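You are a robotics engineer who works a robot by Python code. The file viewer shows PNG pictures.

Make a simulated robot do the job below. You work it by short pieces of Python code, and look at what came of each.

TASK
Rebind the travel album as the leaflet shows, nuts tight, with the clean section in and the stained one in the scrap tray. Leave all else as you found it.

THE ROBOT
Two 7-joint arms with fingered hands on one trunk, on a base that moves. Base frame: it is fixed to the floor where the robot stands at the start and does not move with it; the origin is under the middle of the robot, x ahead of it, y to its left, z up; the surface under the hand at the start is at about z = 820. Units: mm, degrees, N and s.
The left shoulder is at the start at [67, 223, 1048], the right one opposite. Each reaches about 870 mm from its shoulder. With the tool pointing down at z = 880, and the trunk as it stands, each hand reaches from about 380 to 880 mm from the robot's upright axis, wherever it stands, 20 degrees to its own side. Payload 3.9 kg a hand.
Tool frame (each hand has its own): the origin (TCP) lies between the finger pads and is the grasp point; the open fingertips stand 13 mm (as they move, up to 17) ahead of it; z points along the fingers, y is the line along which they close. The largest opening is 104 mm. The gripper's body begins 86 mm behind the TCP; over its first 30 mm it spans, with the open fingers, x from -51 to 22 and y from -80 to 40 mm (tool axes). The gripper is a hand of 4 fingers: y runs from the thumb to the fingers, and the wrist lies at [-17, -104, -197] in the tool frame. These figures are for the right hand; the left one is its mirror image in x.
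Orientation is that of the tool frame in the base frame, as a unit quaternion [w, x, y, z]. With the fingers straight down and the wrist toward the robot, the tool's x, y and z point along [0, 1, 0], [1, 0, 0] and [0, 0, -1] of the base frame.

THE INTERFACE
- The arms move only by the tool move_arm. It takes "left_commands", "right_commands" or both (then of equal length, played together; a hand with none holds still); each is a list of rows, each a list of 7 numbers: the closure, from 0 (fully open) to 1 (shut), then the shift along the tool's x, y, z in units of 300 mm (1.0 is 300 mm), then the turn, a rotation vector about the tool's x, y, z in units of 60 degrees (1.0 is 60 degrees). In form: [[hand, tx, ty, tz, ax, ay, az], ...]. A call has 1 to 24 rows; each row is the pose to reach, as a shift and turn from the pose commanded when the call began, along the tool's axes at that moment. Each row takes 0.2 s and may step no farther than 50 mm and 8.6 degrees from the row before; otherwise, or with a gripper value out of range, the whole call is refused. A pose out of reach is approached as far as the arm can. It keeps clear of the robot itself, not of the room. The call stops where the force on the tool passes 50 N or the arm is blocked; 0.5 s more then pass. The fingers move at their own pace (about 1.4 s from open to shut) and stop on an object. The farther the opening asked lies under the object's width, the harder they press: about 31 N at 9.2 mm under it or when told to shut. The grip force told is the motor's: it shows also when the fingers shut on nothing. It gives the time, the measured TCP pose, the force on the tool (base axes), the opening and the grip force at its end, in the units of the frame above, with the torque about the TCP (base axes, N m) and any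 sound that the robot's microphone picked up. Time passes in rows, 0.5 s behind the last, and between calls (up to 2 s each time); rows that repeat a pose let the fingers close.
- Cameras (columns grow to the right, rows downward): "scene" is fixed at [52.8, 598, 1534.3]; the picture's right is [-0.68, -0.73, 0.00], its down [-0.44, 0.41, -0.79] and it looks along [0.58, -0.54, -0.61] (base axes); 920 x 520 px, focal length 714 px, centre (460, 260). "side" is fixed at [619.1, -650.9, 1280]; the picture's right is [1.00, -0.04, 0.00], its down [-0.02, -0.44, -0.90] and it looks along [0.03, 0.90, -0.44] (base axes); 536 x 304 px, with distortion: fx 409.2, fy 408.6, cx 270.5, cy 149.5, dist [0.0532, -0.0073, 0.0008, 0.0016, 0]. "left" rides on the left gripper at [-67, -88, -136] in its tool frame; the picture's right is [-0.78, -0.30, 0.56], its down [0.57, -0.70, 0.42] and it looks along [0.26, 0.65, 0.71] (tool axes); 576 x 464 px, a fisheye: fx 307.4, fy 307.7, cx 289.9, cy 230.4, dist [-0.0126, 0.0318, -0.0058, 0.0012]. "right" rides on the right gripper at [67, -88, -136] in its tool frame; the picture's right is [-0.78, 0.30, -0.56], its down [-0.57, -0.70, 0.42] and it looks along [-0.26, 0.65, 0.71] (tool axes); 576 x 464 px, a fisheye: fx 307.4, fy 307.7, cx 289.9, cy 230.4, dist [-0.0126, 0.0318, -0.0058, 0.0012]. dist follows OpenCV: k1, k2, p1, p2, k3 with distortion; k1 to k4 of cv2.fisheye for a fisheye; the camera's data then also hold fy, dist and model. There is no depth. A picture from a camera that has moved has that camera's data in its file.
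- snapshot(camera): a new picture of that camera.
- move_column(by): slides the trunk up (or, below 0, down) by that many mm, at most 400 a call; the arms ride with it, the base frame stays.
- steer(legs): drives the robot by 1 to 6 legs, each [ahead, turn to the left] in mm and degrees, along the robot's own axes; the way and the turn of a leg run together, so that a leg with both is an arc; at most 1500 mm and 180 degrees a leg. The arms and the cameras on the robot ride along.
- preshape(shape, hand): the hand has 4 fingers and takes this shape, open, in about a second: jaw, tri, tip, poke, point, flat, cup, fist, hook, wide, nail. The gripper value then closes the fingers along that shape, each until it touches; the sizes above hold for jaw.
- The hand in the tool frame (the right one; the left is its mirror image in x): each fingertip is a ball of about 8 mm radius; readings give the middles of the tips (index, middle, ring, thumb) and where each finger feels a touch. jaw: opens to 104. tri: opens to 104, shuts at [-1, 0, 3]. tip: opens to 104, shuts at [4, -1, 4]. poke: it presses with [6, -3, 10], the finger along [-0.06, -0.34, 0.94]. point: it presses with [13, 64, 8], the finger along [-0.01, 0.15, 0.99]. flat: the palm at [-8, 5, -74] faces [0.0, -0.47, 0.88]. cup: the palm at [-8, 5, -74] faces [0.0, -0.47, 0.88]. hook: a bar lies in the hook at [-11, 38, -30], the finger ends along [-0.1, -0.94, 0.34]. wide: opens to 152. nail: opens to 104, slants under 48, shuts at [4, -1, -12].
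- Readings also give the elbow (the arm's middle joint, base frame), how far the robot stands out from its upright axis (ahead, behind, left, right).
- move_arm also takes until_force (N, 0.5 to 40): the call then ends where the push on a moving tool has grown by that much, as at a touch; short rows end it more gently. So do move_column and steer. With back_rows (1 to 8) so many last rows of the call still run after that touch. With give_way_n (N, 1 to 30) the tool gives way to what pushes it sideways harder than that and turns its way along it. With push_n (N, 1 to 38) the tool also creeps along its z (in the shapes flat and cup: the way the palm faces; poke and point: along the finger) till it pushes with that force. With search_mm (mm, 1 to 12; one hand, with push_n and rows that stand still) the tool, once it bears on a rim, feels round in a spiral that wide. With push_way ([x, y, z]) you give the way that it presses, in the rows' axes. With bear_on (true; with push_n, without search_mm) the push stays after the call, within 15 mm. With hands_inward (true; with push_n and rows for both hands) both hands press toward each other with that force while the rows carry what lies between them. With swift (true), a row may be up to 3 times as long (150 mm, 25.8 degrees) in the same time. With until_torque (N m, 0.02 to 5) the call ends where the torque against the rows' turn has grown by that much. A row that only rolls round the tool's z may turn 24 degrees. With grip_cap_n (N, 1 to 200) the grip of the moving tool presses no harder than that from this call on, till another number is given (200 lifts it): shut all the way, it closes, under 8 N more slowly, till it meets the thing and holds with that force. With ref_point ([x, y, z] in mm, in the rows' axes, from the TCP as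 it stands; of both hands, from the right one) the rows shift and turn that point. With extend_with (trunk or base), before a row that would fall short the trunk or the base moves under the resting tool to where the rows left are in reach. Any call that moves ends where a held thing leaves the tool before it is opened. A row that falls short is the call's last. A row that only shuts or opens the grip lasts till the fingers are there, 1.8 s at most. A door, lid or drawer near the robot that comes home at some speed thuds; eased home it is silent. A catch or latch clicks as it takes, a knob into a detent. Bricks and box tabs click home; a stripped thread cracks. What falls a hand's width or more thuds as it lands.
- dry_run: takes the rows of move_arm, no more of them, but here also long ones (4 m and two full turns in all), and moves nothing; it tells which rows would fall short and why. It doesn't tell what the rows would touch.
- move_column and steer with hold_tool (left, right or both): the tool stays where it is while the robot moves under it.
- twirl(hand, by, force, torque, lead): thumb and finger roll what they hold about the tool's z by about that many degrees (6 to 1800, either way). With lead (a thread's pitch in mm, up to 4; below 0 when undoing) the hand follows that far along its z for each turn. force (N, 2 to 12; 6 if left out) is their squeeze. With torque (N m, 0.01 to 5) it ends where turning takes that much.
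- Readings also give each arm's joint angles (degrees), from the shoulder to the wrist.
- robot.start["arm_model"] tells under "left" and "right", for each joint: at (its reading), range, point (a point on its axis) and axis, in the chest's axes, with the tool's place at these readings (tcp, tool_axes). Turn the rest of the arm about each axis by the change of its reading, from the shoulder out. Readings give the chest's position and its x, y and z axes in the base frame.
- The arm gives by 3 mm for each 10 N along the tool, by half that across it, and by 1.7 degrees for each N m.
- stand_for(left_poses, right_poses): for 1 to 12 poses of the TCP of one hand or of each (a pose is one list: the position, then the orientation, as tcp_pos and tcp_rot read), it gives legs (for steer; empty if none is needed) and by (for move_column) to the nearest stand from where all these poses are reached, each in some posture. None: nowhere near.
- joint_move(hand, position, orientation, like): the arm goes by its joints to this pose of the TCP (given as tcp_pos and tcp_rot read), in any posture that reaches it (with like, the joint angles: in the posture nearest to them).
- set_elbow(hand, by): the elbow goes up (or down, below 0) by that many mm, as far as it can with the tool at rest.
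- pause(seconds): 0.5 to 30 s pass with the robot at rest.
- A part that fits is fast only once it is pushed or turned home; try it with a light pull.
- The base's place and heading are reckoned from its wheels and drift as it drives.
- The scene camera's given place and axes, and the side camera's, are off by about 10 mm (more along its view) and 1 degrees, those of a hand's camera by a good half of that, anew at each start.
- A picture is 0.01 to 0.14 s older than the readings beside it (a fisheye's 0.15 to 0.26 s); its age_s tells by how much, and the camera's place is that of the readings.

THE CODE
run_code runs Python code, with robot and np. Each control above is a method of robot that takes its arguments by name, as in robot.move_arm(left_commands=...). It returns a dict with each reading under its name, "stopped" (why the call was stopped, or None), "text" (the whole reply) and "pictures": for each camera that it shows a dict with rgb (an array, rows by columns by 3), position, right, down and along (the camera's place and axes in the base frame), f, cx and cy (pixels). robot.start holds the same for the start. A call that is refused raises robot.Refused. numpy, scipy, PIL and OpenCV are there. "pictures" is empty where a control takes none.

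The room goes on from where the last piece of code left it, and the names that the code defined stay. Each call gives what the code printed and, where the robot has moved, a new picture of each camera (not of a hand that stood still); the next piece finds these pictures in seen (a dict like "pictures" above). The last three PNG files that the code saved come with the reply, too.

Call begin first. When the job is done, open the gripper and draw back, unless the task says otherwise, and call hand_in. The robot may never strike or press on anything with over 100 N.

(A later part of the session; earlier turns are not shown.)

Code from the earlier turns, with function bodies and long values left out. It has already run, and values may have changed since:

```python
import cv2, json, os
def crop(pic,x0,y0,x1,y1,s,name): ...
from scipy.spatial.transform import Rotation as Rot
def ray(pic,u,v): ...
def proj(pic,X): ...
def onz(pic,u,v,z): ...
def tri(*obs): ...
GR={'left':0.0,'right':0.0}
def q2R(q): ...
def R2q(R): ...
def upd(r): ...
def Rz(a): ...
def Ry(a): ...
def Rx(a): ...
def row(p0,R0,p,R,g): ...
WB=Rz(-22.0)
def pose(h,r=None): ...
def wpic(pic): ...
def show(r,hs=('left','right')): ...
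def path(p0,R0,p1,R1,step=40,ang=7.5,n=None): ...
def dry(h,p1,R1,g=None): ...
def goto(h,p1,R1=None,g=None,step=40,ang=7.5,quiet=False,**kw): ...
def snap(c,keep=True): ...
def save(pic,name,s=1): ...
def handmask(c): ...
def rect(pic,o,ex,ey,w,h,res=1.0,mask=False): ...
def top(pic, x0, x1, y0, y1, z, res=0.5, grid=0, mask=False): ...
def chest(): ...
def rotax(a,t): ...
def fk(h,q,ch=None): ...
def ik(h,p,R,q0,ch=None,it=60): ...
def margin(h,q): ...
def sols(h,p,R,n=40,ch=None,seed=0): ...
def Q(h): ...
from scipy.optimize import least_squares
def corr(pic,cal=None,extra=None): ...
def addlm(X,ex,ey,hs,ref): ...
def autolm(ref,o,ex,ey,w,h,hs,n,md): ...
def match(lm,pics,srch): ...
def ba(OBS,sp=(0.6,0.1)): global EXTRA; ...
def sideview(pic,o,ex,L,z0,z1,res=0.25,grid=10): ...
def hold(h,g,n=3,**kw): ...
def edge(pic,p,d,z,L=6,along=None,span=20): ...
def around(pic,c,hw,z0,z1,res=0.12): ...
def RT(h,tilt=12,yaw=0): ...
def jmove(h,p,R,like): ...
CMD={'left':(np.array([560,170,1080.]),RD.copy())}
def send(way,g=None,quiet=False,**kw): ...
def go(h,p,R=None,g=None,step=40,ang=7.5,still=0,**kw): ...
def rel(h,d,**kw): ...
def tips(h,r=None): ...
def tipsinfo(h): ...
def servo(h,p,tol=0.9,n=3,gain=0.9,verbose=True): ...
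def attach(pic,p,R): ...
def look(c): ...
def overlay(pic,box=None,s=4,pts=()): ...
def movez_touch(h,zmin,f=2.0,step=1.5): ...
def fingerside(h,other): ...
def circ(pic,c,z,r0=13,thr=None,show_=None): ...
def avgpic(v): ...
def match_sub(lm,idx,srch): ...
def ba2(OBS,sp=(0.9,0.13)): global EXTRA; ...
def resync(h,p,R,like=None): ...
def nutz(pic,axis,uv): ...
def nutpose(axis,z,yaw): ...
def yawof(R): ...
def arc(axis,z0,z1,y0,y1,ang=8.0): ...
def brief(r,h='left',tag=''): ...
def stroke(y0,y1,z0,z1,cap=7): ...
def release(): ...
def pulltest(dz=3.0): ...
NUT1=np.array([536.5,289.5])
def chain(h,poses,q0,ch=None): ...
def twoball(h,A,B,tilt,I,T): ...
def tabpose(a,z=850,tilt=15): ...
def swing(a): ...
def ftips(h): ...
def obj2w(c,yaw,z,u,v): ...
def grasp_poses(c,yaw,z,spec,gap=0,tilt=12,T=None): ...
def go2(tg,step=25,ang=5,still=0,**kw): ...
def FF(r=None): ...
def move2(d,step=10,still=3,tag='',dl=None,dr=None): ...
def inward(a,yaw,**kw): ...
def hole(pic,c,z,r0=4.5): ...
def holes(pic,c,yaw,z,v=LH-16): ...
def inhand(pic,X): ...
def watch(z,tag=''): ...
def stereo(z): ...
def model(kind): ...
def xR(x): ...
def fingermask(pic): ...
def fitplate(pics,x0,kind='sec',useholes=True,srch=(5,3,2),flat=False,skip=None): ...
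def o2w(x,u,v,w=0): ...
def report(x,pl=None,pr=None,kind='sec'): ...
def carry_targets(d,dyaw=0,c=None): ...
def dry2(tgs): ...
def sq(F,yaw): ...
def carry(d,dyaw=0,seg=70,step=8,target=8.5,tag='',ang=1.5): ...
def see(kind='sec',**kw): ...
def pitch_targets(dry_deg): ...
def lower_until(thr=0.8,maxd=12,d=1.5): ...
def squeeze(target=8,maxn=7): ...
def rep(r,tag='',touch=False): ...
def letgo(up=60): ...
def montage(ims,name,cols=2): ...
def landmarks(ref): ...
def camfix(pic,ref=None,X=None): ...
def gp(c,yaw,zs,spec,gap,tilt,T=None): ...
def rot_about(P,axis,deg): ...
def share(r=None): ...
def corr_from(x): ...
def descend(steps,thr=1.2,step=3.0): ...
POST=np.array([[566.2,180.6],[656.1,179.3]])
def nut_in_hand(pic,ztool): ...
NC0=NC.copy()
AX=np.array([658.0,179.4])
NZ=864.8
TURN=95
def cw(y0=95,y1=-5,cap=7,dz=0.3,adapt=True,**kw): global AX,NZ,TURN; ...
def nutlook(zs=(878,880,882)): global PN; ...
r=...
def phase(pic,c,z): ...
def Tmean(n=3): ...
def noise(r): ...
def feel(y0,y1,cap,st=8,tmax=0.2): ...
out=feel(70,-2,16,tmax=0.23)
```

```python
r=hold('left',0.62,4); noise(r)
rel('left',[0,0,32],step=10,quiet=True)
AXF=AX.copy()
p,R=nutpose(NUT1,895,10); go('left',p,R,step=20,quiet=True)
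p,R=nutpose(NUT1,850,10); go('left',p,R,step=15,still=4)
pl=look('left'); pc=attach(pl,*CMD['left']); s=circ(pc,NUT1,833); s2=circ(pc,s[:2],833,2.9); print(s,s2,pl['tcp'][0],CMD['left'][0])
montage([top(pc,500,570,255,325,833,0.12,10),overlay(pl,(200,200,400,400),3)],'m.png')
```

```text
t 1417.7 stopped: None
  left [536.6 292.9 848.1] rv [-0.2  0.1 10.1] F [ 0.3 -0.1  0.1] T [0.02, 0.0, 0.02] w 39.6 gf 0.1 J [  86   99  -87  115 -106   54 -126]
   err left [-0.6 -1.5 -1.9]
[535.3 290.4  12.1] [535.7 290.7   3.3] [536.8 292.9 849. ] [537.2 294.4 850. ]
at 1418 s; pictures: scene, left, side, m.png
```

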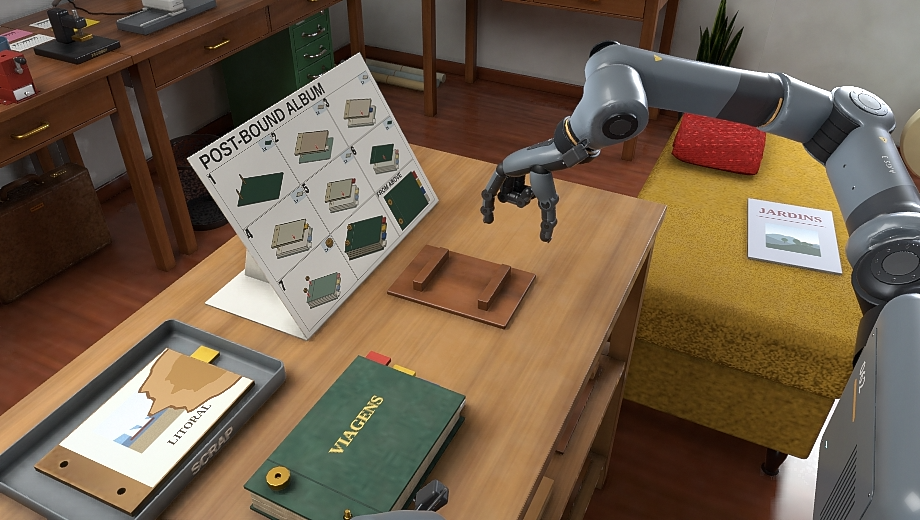

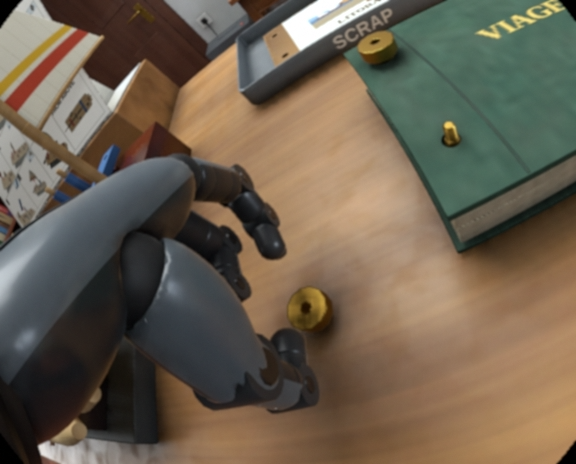

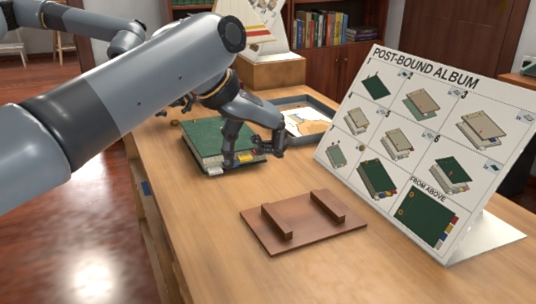

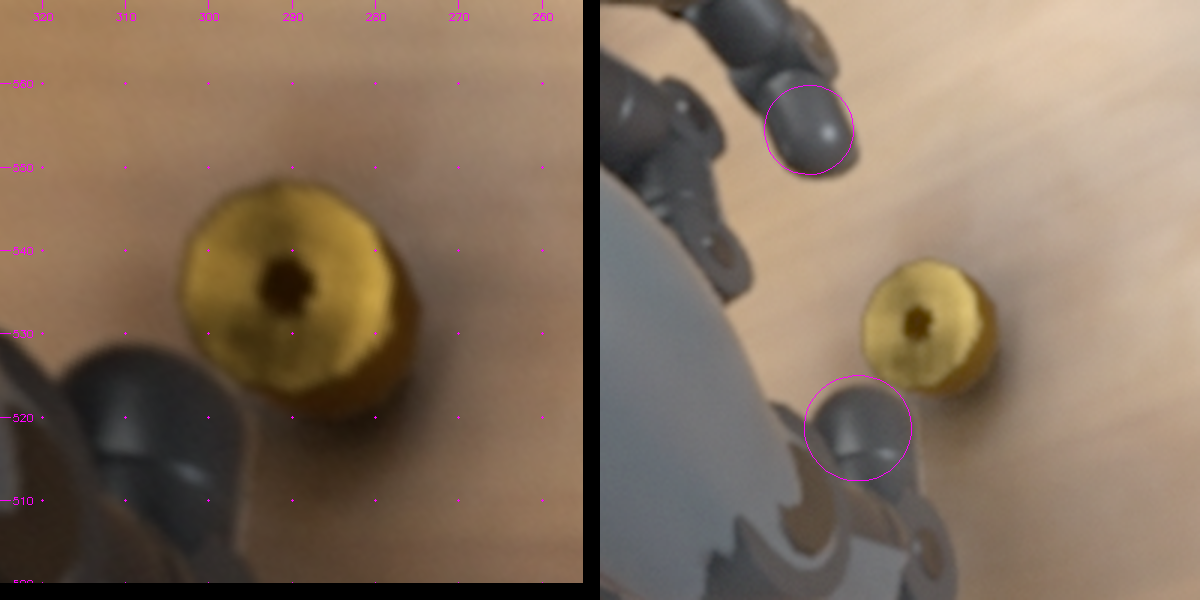

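```python
NUT1=np.array([535.7,289.8])
p,R=nutpose(NUT1,824,10); go('left',p,R,step=8,still=2,quiet=True)
r=movez_touch('left',812,f=1.8)
rel('left',[0,0,0.9],still=1,quiet=True)
r=hold('left',1.0,6,grip_cap_n=7); brief(r,tag='shut'); print(r['left_fingertips'],r['left_touch'])
p0=look('left'); zt=-(832.6-p0['tcp'][0][2]); print(zt,CMD['left'][0])
r=rel('left',[0,0,25],step=6,still=2,quiet=True); brief(r,tag='lift')
p1=look('left')
ims=[]
for p_ in (p0,p1):
    o=nut_in_hand(p_,-14.9); print(o[:4]); ims.append(top(o[4],-25,25,-30,20,14.9,0.1,5))
if 17<r['left_grip_width']<24:
    NC=np.r_[o[2][:2],0]; AX=POST[0]+[1.2,-0.6]
    go('left',CMD['left'][0]*[1,1,0]+[0,0,900],step=12,quiet=True)
    p,R=nutpose(AX,893,85); dry('left',p,R); r=go('left',p,R,step=15,ang=6,still=4)
    p2=look('left'); o=nut_in_hand(p2,-14.9); print(o[:4]); pcmd=attach(p2,*CMD['left'])
    ims+=[top(o[4],-25,25,-30,20,14.9,0.1,5),top(pcmd,AX[0]-15,AX[0]+15,AX[1]-15,AX[1]+15,874.3,0.06,5),top(pcmd,AX[0]-15,AX[0]+15,AX[1]-15,AX[1]+15,864.8,0.06,5)]
montage(ims,'m.png',3); print(AX,NC)
```

```text
t 1421.1 stopped: stopped in row 8 (left hand): the force on the tool changed by as much as was asked; the commanded pose now lies on the row's line, as far along as the tool got
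  left [537.4 294.7 816.1] rv [-0.2  0.1 10.1] F [0.3 0.5 0.9] T [-0.01, -0.02, -0.03] w 39.5 gf 0.0 J [  82   97  -89  114 -111   51 -122]
   # left_touch: [[-14.5, 22.2, -3.6], -, -, -]
   # stopped in row 8 (left hand): the force on the tool changed by as much as was asked; the commanded pose now lies on the row's line, as far along as the tool got
   err left [0. 0. 0.]
shut t 1423.8 p [534.9 293.  816.1] F [-0.1 -0.1  0.2] Tz 0.04 w 18.1 gf 6.8  
[[-8.9, 14.3, -11.0], [10.7, -2.6, -55.3], [30.2, -6.1, -63.4], [0.0, -19.7, -13.3]] [[-7.8, 9.6, -10.9], None, None, [0.2, -13.8, -12.1]]
-16.24934981833428 [536.4 294.7 817. ]
lift t 1425.7 p [535.9 294.1 842.3] F [ 0.1 -0.2 -0.4] Tz -0.02 w 18.2 gf 7.1  
(array([ -3.6,  -2.2, -14.9]), np.float64(12.38), array([ -3.5,  -2.3, -14.9]), np.float64(3.23))
(array([ -4. ,  -1.8, -14.9]), np.float64(12.27), array([ -3.8,  -1.7, -14.9]), np.float64(3.24))
t 1430.5 stopped: None
  left [562.8 181.9 892.5] rv [ 0.2  0.1 84.7] F [ 0.6 -0.  -0.5] T [0.05, 0.01, -0.02] w 18.1 gf 6.8 J [102  55 -93  85 -97 108 -50]
   # left_touch: [[-8.3, 10.0, -11.1], -, -, [-0.9, -13.4, -13.1]]
   err left [-1.  -0.1 -0.5]
(array([ -3.4,  -1.8, -14.9]), np.float64(13.23), array([ -3.9,  -1.8, -14.9]), np.float64(3.01))
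[567.4 180. ] [-3.8 -1.7  0. ]
at 1431 s; pictures: scene, left, side, m.png
```

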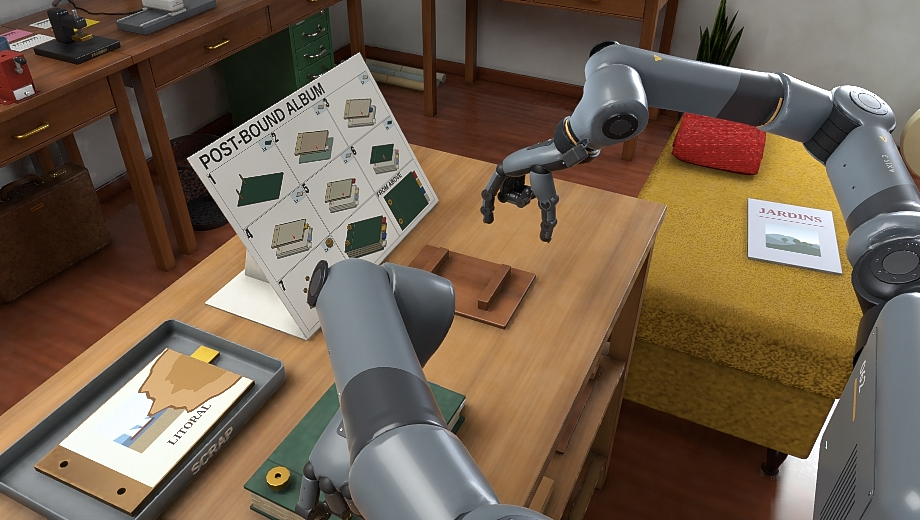

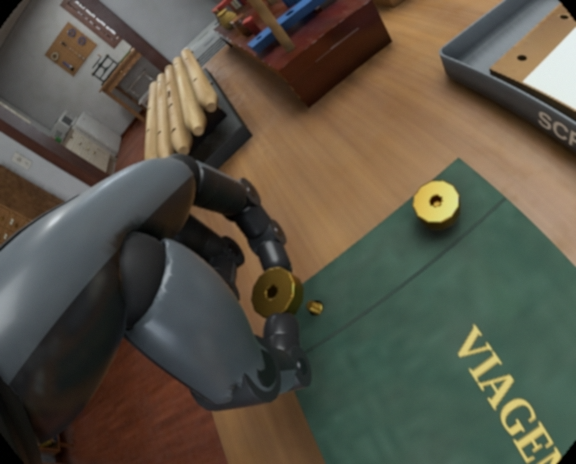

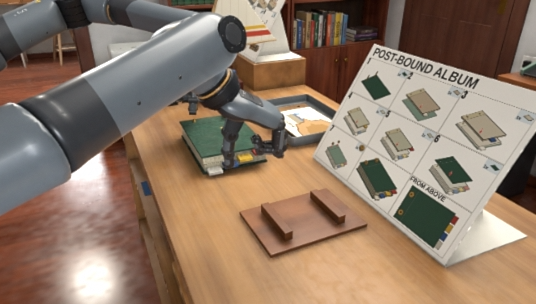

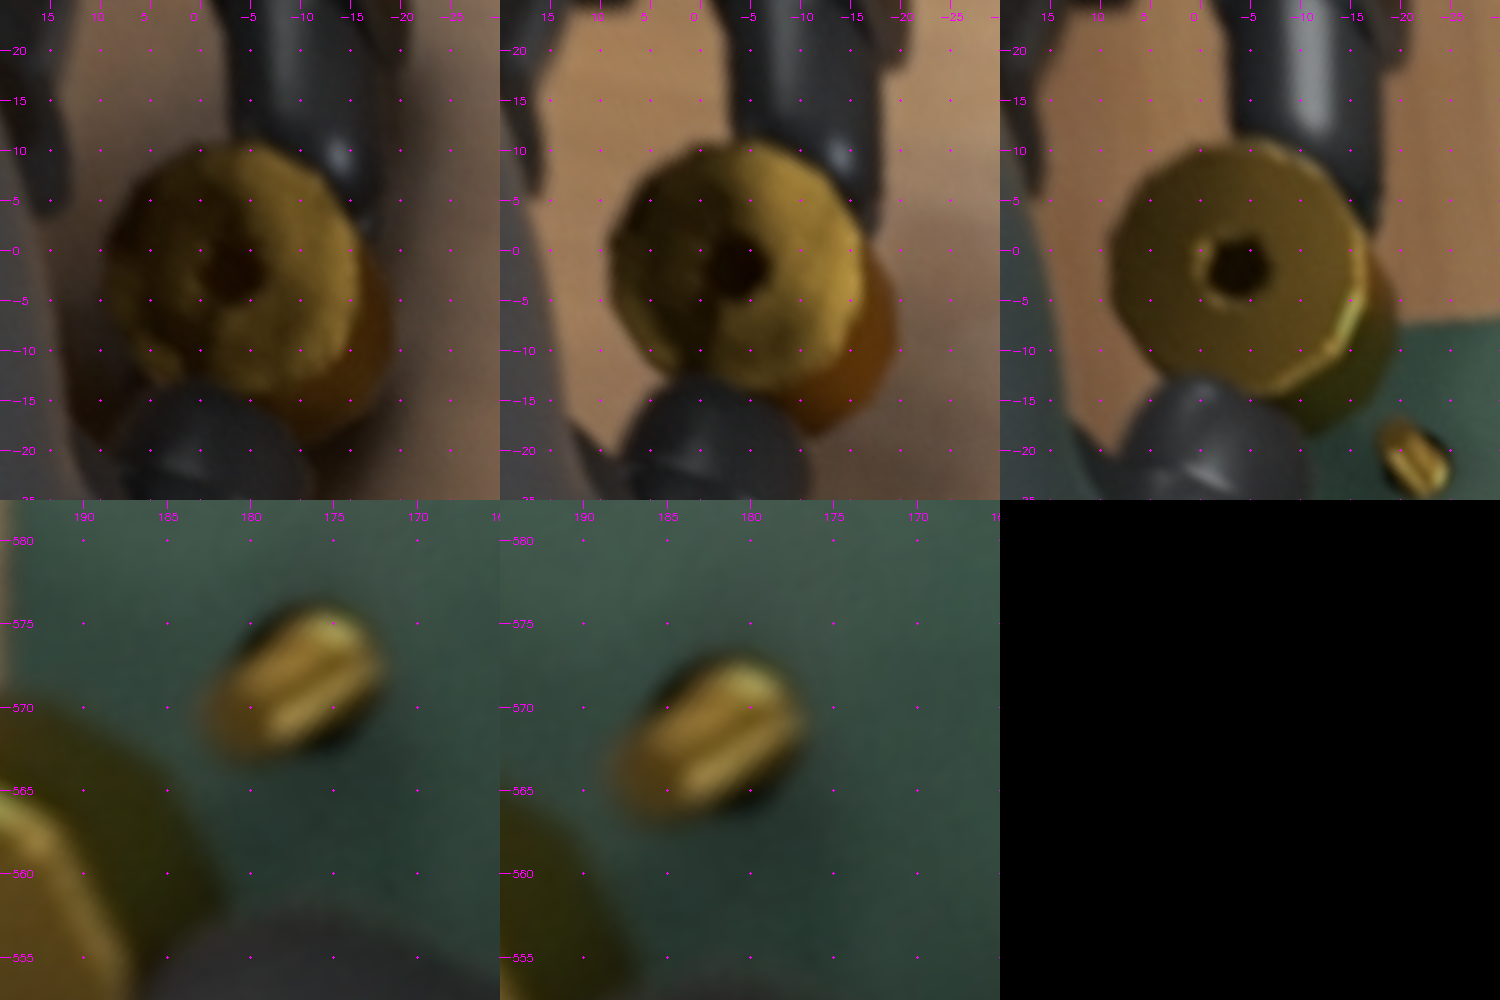

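```python
AX=np.array([569.4,180.5])
p,R=nutpose(AX,875,85); r=go('left',p,R,step=6,still=2,quiet=True); brief(r)
for z in (872.5,871,869.5,868,866.5,865.5,864.7):
    p,R=nutpose(AX,z,85); r=go('left',p,R,step=1.5,still=3,quiet=True); F,T=brief(r,tag='z %.1f'%z)
    if F[2]>1.5: break
p3=look('left'); o=nut_in_hand(p3,-14.9); print(o[:4])
ims=[top(o[4],-35,25,-35,25,14.9,0.12,5)]
if z<867:
    for a,b,z0,z1 in ((85,45,z,z-0.2),(45,0,z-0.2,z-0.4)):
        r=send({'left':arc(AX,z0,z1,a,b)+[nutpose(AX,z1,b)]*3},quiet=True); brief(r,tag=' turned'); noise(r)
    r=hold('left',0.62,4); brief(r,tag='open'); NZ=z1; TURN=85
    ims.append(nutlook((880,882,884)))
montage(ims,'m.png',2)
```

```text
t 1431.8 p [567.8 181.6 873.9] F [ 0.1  0.1 -0.3] Tz 0.01 w 18.1 gf 6.7  
z 872.5 t 1432.9 p [565.3 182.1 871.3] F [-0.   0.2 -0.4] Tz -0.04 w 18.1 gf 6.5  
z 871.0 t 1433.8 p [564.2 182.1 871.3] F [ 0.2 -0.2  0.3] Tz 0.0 w 18.2 gf 6.7  
z 869.5 t 1434.7 p [566.6 180.8 869.9] F [0.6 0.5 2. ] Tz -0.01 w 18.3 gf 7.2  
(array([ -4.5,  -1.8, -14.9]), np.float64(12.84), array([ -4. ,  -1.3, -14.9]), np.float64(3.24))
at 1435 s; pictures: scene, left, side, m.png
```

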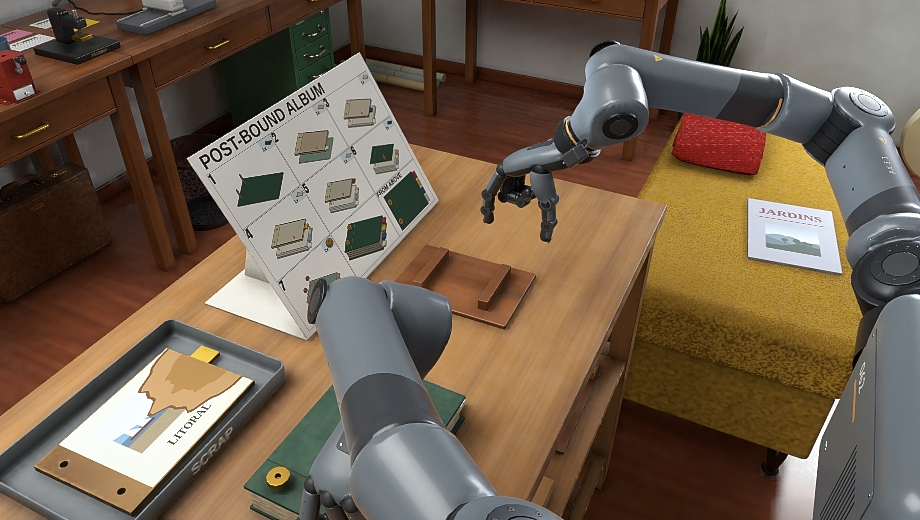

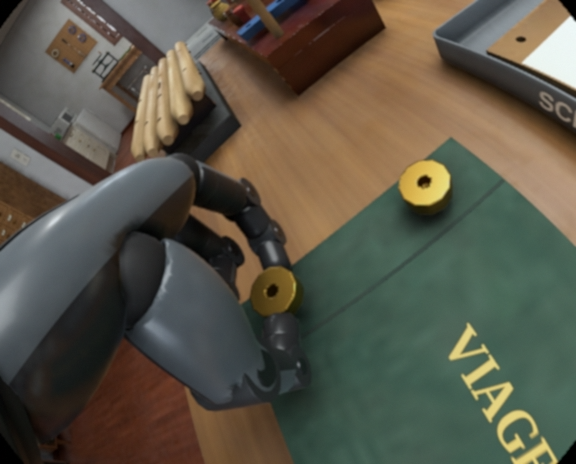

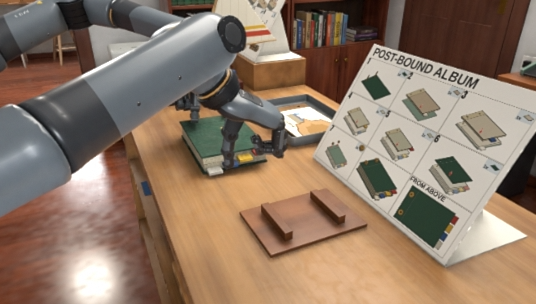

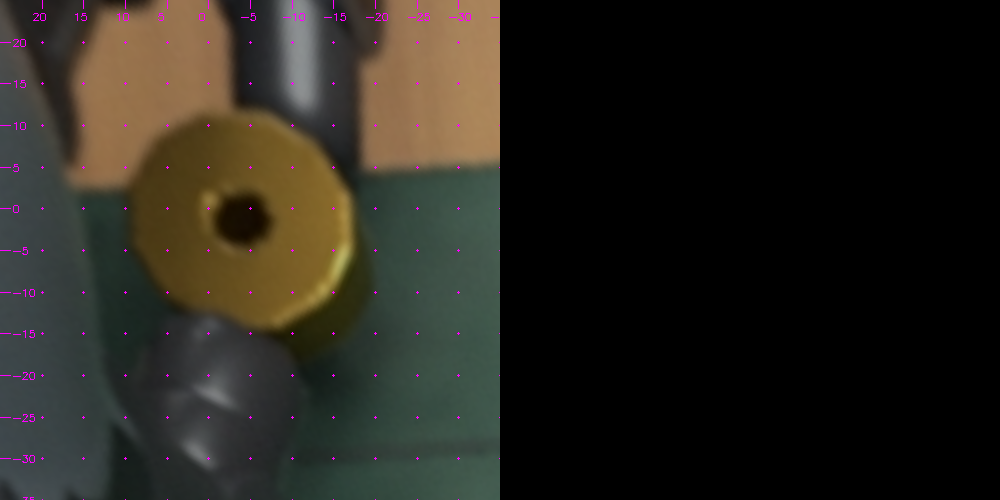

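```python
c2=attach(p2,*p2['cmd']); c3=attach(p3,*p3['cmd'])
for nm,c in (('p2',c2),('p3',c3)):
    for z in (876.5,877.3,878.5):
        print(nm,z,circ(c,(659,179),z,13), circ(c,(659,179),z,3.0))
print(p2['cmd'][0],p3['cmd'][0],p2['tcp'][0],p3['tcp'][0])
for pp in (p2,p3): print(np.degrees(Rot.from_matrix(pp['tcp'][1]@pp['cmd'][1].T).as_rotvec()))
montage([top(c2,540,700,130,215,864.8,0.2,10),top(c3,540,700,130,215,864.8,0.2,10)],'m.png')
```

```text
p2 876.5 [659.3 180.3  12.6] [659.1 180.1   3.5]
p2 877.3 [659.1 179.8  12.5] [659.  179.7   3.4]
p2 878.5 [658.8 179.2  12.4] [658.7 179.1   3.4]
p3 876.5 [658.2 179.2  12.5] [658.2 179.3   3.4]
p3 877.3 [658.  178.7  12.4] [657.9 178.8   3.4]
p3 878.5 [657.7 177.9  12.3] [657.6 178.    3.3]
[563.8 182.  893. ] [565.8 182.5 869.5] [562.8 181.2 893.1] [566.2 181.3 870.2]
[ 0.1  0.3 -0.3]
[0.1 0.2 0.2]
at 1435 s; pictures: m.png
```

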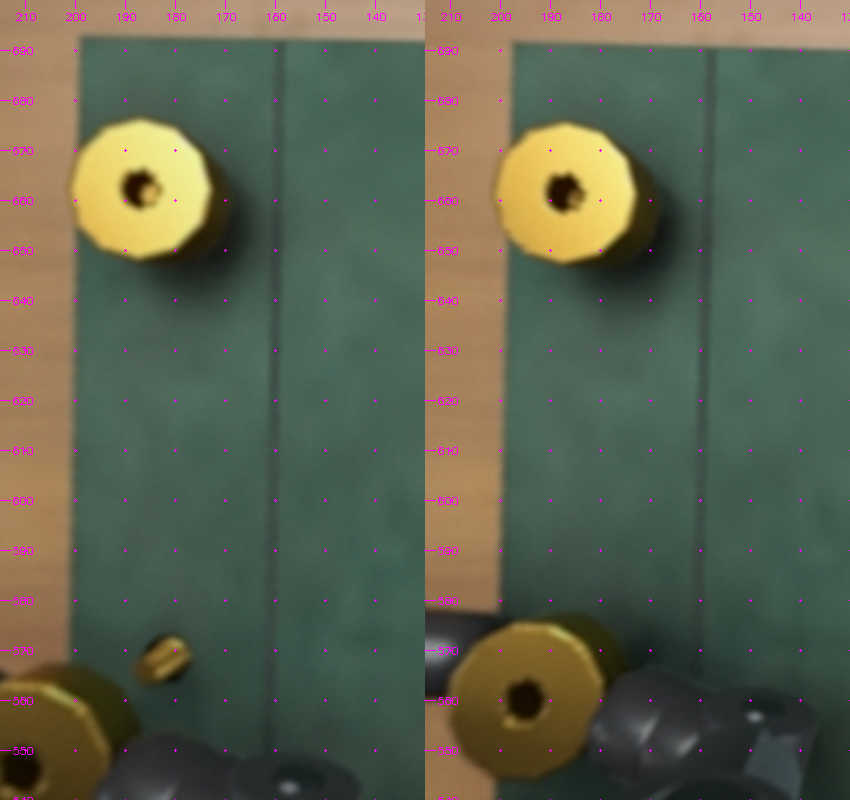

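```python
p,R=nutpose(AX,872.5,85); go('left',p,R,step=1.5,still=1,quiet=True)
AX=np.array([568.2,180.1])
p,R=nutpose(AX,872.5,85); r=go('left',p,R,step=1.5,still=3,quiet=True); brief(r)
p3=look('left'); o=nut_in_hand(p3,-14.9); print(o[:4]); c3=attach(p3,*p3['cmd']); print('far',circ(c3,(659,179),877.3,13))
ims=[top(o[4],-35,25,-35,25,14.9,0.12,5)]
for z in (871,869.8,868.5,867.2,866,865):
    p,R=nutpose(AX,z,85); r=go('left',p,R,step=1.5,still=4,quiet=True); F,T=brief(r,tag='z %.1f'%z)
    if F[2]>1.5: break
p3=look('left'); o=nut_in_hand(p3,-14.9); print(o[:4]); c3=attach(p3,*p3['cmd']); print('far',circ(c3,(659,179),877.3,13))
ims+=[top(o[4],-35,25,-35,25,14.9,0.12,5)]
montage(ims,'m.png',2)
```

```text
t 1436.3 p [565.3 183.4 871.8] F [-0.1  0.1 -0.4] Tz 0.0 w 18.0 gf 6.6  
(array([ -4.2,  -1.7, -14.9]), np.float64(12.71), array([ -4. ,  -1.6, -14.9]), np.float64(3.07))
far [658.2 178.6  12.5]
z 871.0 t 1437.4 p [565.7 181.6 870.4] F [ 0.2 -0.  -0. ] Tz 0.0 w 18.0 gf 6.8  
z 869.8 t 1438.5 p [565.5 182.8 871.2] F [ 0.2 -0.2  1.2] Tz -0.01 w 18.9 gf 6.7  
z 868.5 t 1440.0 p [564.7 181.9 867.9] F [-0.2  0.9  1.4] Tz -0.03 w 19.1 gf 7.2  
z 867.2 t 1441.1 p [564.1 181.8 867.4] F [-0.   2.1  0.6] Tz 0.0 w 19.1 gf 7.0  
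z 866.0 t 1442.2 p [565.3 180.7 865. ] F [-0.4  3.  -0.6] Tz -0.02 w 19.0 gf 7.5  
z 865.0 t 1443.3 p [565.2 180.5 864.7] F [0.6 3.8 0.5] Tz 0.0 w 19.0 gf 6.7  
(array([ -2.5,  -0.7, -14.9]), np.float64(12.82), array([ -2.2,  -0.5, -14.9]), np.float64(3.07))
far [657.7 177.8  12.4]
at 1443 s; pictures: scene, left, side, m.png
```

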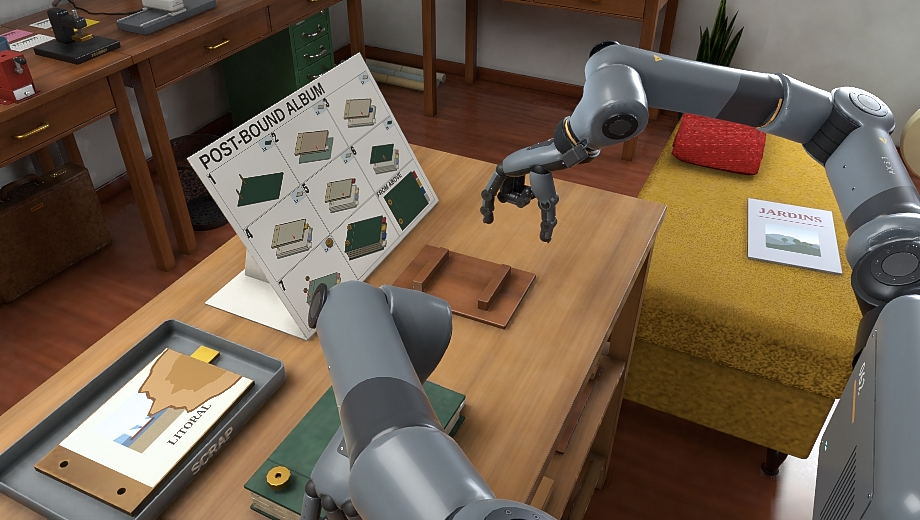

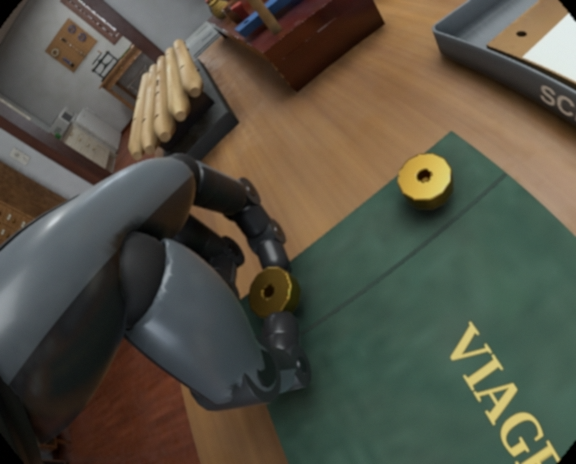

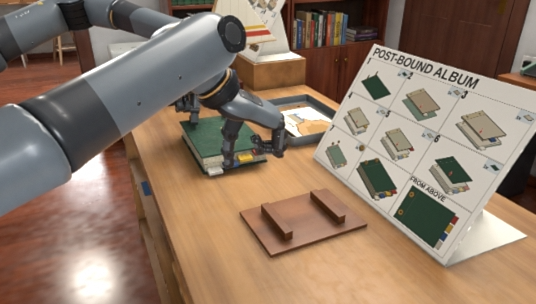

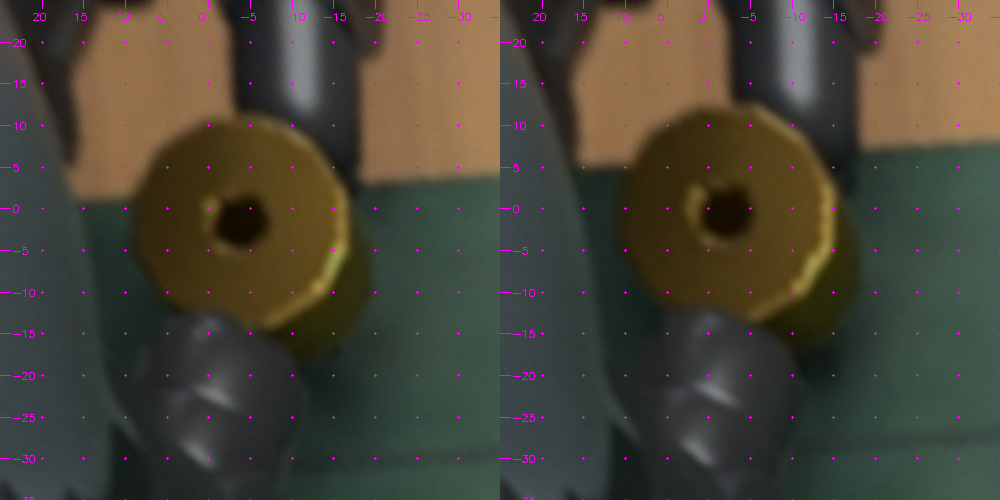

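```python
AX=np.array([568.0,180.7]); z=865
for a,b,z0,z1 in ((85,45,z,z-0.2),(45,0,z-0.2,z-0.4)):
    r=send({'left':arc(AX,z0,z1,a,b)+[nutpose(AX,z1,b)]*3},quiet=True); brief(r,tag=' turned'); noise(r)
r=hold('left',0.62,4); brief(r,tag='open'); NZ=864.8; TURN=85
ims=[nutlook((880,882,884))]
NC=NC0.copy(); AX=np.array([567.5,180.3])
for i in range(5):
    r=cw(90,-10); noise(r)
    if r['stopped']: break
    if i==4: f=pulltest(); rel('left',[0,0,-3],step=1.5,quiet=True)
    release()
print(TURN,AX,NZ)
hold('left',0.62,3); ims.append(nutlook()); montage(ims,'m.png',2)
```

```text
turned t 1445.0 p [566.5 183.5 866.1] F [0.6 1.6 1.2] Tz 0.0 w 18.1 gf 6.7  
 turned t 1446.9 p [570.5 182.8 865.9] F [-2.7 -0.3  0.2] Tz 0.0 w 17.9 gf 7.6  
open t 1448.9 p [569.3 183.6 864.5] F [-0.6  0.2  0.4] Tz 0.0 w 39.6 gf 0.0  
880 [567.3 182.5  13.3] [568.1 182.2   3.4]
882 [565.9 181.4  13.1] [566.8 181.1   3.4]
884 [564.1 181.6  14. ] [565.5 179.9   3.3]
 shut   t 1453.9 p [562.5 181.4 864.7] F [0.3 1.4 0.1] Tz 0.03 w 18.8 gf 7.4  
 turned t 1457.0 p [570.1 184.2 864.1] F [0.4 1.2 0.6] Tz 0.02 w 18.6 gf 7.3  
 shut   t 1464.0 p [562.8 181.7 864.1] F [0.4 0.6 0.2] Tz -0.01 w 18.8 gf 6.4  
 turned t 1467.3 p [570.9 184.7 865. ] F [-1.7 -0.7 -0.1] Tz 0.02 w 19.5 gf 3.3  
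 shut   t 1474.1 p [563.3 182.7 863.3] F [0.3 0.9 0.1] Tz 0.02 w 20.7 gf 5.2  
 turned t 1477.3 p [571.5 185.1 864.3] F [ 0.7  0.5 -0.1] Tz 0.01 w 21.6 gf 3.6  
 shut   t 1484.6 p [563.3 180.5 863.6] F [0.3 0.8 0.1] Tz -0.03 w 20.1 gf 6.8  
 turned t 1487.8 p [570.1 183.7 864. ] F [-1.1 -0.9 -0.3] Tz 0.0 w 20.1 gf 5.1  
 shut   t 1495.0 p [563.1 182.4 863.5] F [0.5 0.1 0. ] Tz -0.02 w 18.5 gf 7.4  
 turned t 1498.1 p [570.5 183.5 863. ] F [ 0.9 -1.3  0. ] Tz 0.05 w 18.1 gf 7.1  
  pull t 1499.4 p [569.7 185.2 865.2] F [ 1.8 -1.4 -2.9] Tz 0.03 w 17.8 gf 7.1  
584.9275124894413 [567.6 180.6] 863.3000000000002
878 [569.  181.6  12.7] [569.1 181.5   3.3]
880 [567.4 180.8  12.5] [567.6 180.7   3.2]
882 [565.9 179.9  12.3] [566.  179.8   3.2]
at 1502 s; pictures: scene, left, side, m.png
```

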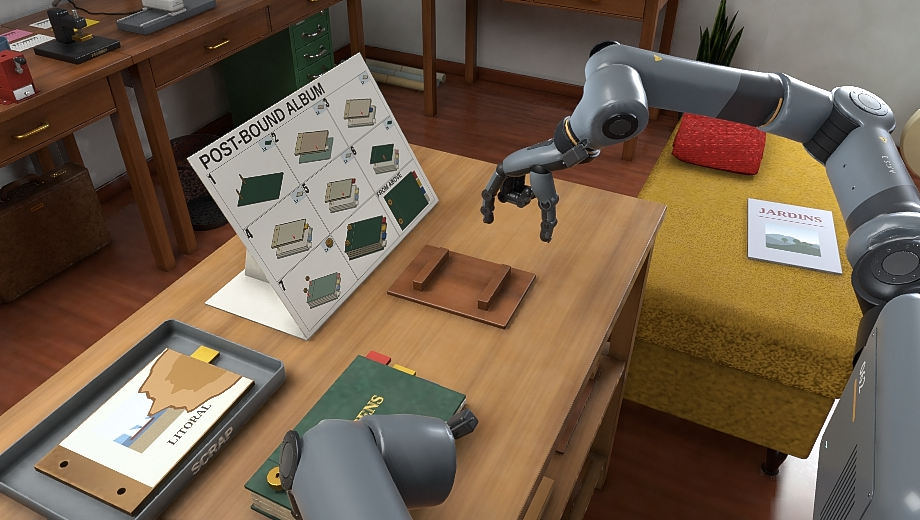

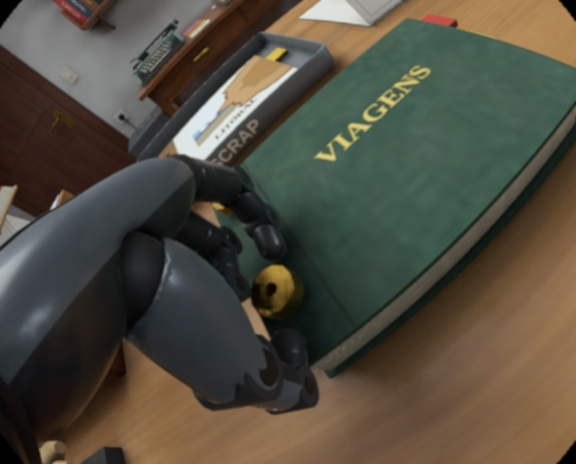

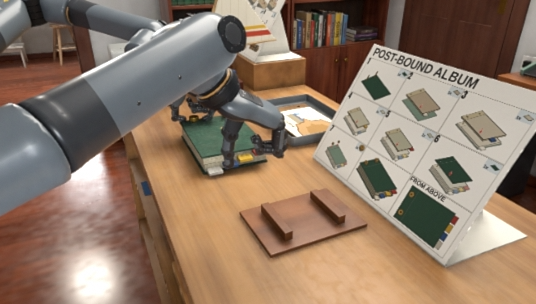

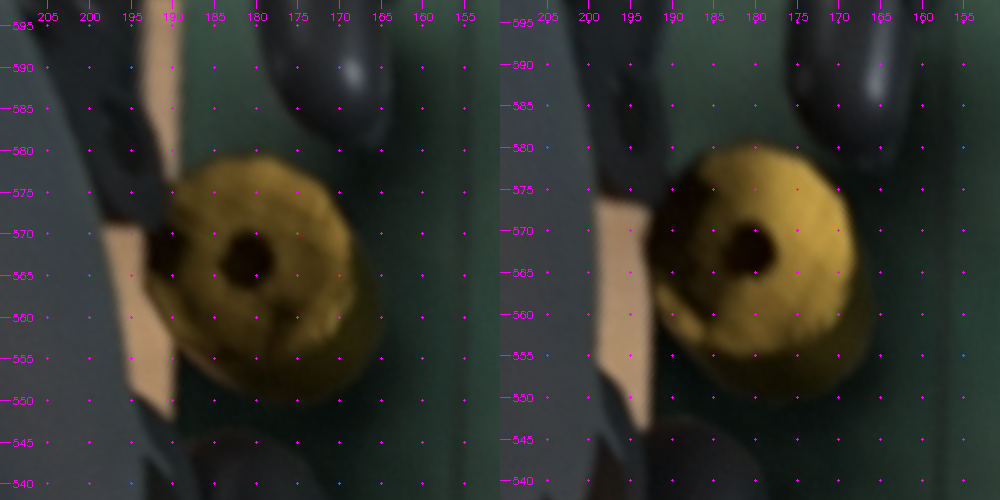

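```python
for i in range(11):
    r=cw(90,-10,until_torque=0.12) if TURN>1150 else cw(90,-10); noise(r)
    Tz=(WB@np.array(r['left_wrist_torque']))[2]
    if r['stopped'] or abs(Tz)>0.1: break
    release()
print(TURN,AX,NZ,yawof(pose('left')[1]))
montage([nutlook((876,877.3,879))],'m.png',1)
```

```text
shut   t 1507.3 p [563.3 180.9 864.5] F [ 0.3  0.5 -0.1] Tz -0.02 w 21.1 gf 3.7  
 turned t 1510.6 p [569.5 185.1 863. ] F [ 0.9 -0.5  0.5] Tz 0.03 w 19.7 gf 3.4  
 shut   t 1517.1 p [563.3 181.9 861.8] F [0.2 0.3 0.2] Tz 0.01 w 19.0 gf 3.7  
 turned t 1520.2 p [570.3 183.5 862.8] F [-0.4 -0.7  0.8] Tz 0.02 w 18.7 gf 7.0  
 shut   t 1526.7 p [564.  182.7 863. ] F [-0.1  0.2  0.2] Tz 0.01 w 21.2 gf 3.5  
 turned t 1530.2 p [570.4 184.6 862.8] F [ 0.3 -1.   0.3] Tz 0.03 w 20.9 gf 2.9  
 shut   t 1537.0 p [562.9 182.  863.2] F [-0.1 -0.4  0.3] Tz -0.02 w 19.3 gf 7.1  
 turned t 1540.2 p [569.1 184.2 863.1] F [ 0.3 -0.7  0.2] Tz 0.03 w 18.9 gf 7.0  
 shut   t 1546.8 p [560.8 181.9 861.6] F [0.  0.4 0.1] Tz 0.02 w 20.5 gf 2.9  
 turned t 1550.3 p [571.3 185.2 863.7] F [-0.9 -1.   0.3] Tz 0.02 w 19.1 gf 2.7  
 shut   t 1557.4 p [563.2 180.8 862.4] F [-0.2 -1.2  0.1] Tz 0.0 w 22.2 gf 7.4  
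 turned t 1560.9 p [569.8 183.6 863.5] F [-2.2 -0.6  0. ] Tz -0.01 w 21.6 gf 5.7  
 shut   t 1567.7 p [562.9 181.6 862.2] F [0.2 1.  0.3] Tz -0.01 w 21.3 gf 2.9  
 turned t 1571.3 p [571.  183.7 862.5] F [ 1.4 -0.1  0.1] Tz 0.01 w 21.1 gf 3.1  
 shut   t 1578.2 p [563.3 182.4 863.2] F [0.2 0.5 0.2] Tz 0.02 w 19.9 gf 3.2  
 turned t 1581.7 p [571.7 183.7 861.8] F [1.2 0.4 0.5] Tz 0.05 w 20.7 gf 3.3  
 shut   t 1588.2 p [563.1 182.  863.4] F [0.1 0.3 0.1] Tz 0.02 w 20.7 gf 3.2  
 turned t 1591.3 p [569.3 184.4 863.5] F [ 1.2 -0.7  0.2] Tz 0.01 w 20.0 gf 3.2  
 shut   t 1598.2 p [563.8 182.  862.2] F [0.4 0.3 0.1] Tz -0.01 w 20.1 gf 2.9  
 turned t 1601.4 p [569.8 186.3 861.5] F [ 0.4 -0.  -0.7] Tz 0.01 w 21.0 gf 2.8  
 shut   t 1608.6 p [564.3 180.9 863.3] F [0.3 0.8 0.1] Tz -0.01 w 20.6 gf 4.8  
 turned t 1612.5 p [570.3 184.9 863.1] F [-2.1 -0.7 -0. ] Tz 0.13 w 19.6 gf 7.1  
1684.924258927361 [567.8 180.3] 862.4 -9.65970578361006
876 [568.3 180.6  12.5] [568.4 180.8   3.4]
877.3 [567.4 180.1  12.4] [567.4 180.3   3.4]
879 [566.1 179.4  12.2] [566.1 179.6   3.3]
at 1613 s; pictures: scene, left, side, m.png
```

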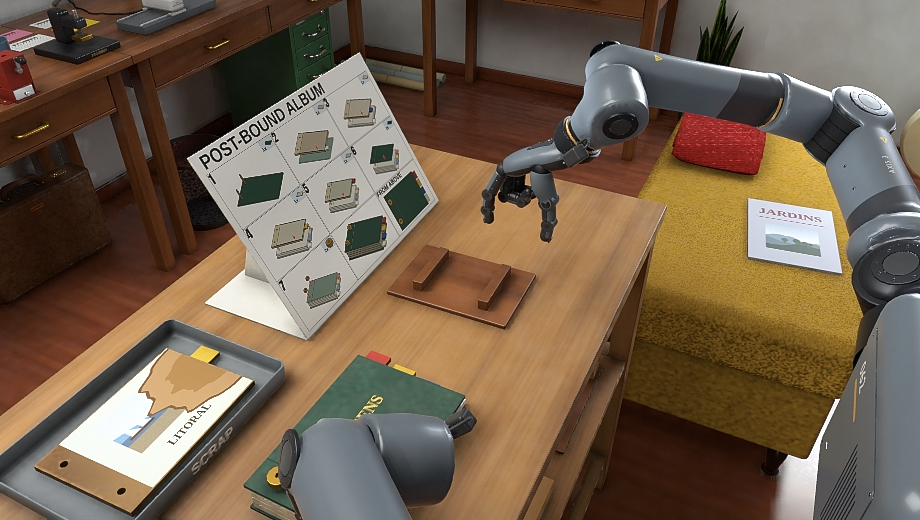

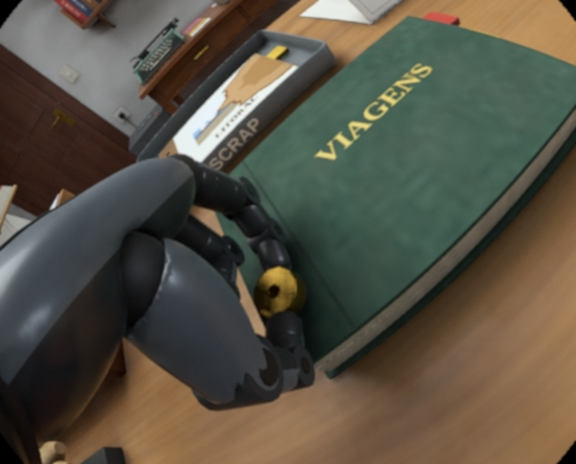

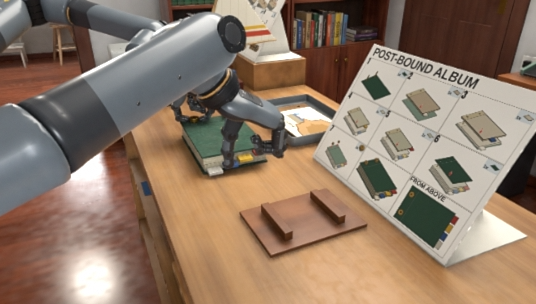

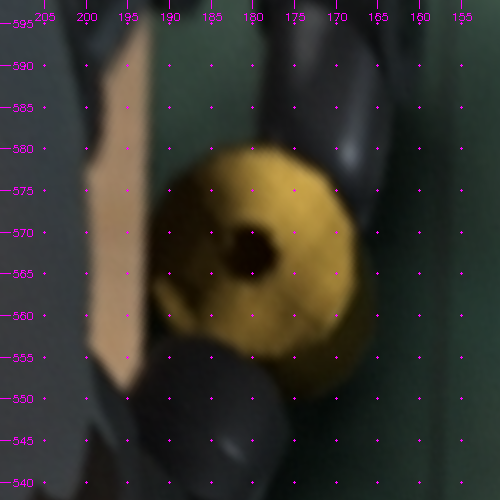

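```python
out=feel(85,-8,16,tmax=0.21)
montage([top(p,AX[0]-30,AX[0]+30,AX[1]-30,AX[1]+30,877.3,0.2,5) for p in out],'m.png',4)
```

```text
zero -0.005
      phase (np.float64(16.0), np.float64(0.19))
 shut   t 1620.2 p [563.9 182.3 862.2] F [0.3 0.5 0.2] Tz 0.1 w 18.0 gf 16.2  
yaw 77 T 0.151 F [ 1.2 -0.   0. ] phase [7.8, 0.15]
yaw 69 T 0.138 F [0.3 0.3 0.3] phase [0.2, 0.15]
yaw 61 T 0.182 F [ 0.7  2.1 -0.1] phase [22.7, 0.15]
yaw 53 T 0.178 F [-0.5  1.3  1.2] phase [15.6, 0.17]
yaw 45 T 0.206 F [0.1 1.3 0.2] phase [9.4, 0.16]
yaw 37 T 0.208 F [0.9 1.2 0. ] phase [4.0, 0.13]
yaw 29 T 0.183 F [ 2.3 -0.5  0. ] phase [29.4, 0.16]
yaw 21 T 0.117 F [ 1.  -4.4 -0.7] phase [29.3, 0.06]
yaw 13 T 0.145 F [ 0.1 -4.1  0. ] phase [29.2, 0.07]
yaw 5 T 0.212 F [-0.  -2.2  0.2] phase [0.8, 0.11]
at 1637 s; pictures: scene, left, side, m.png
```

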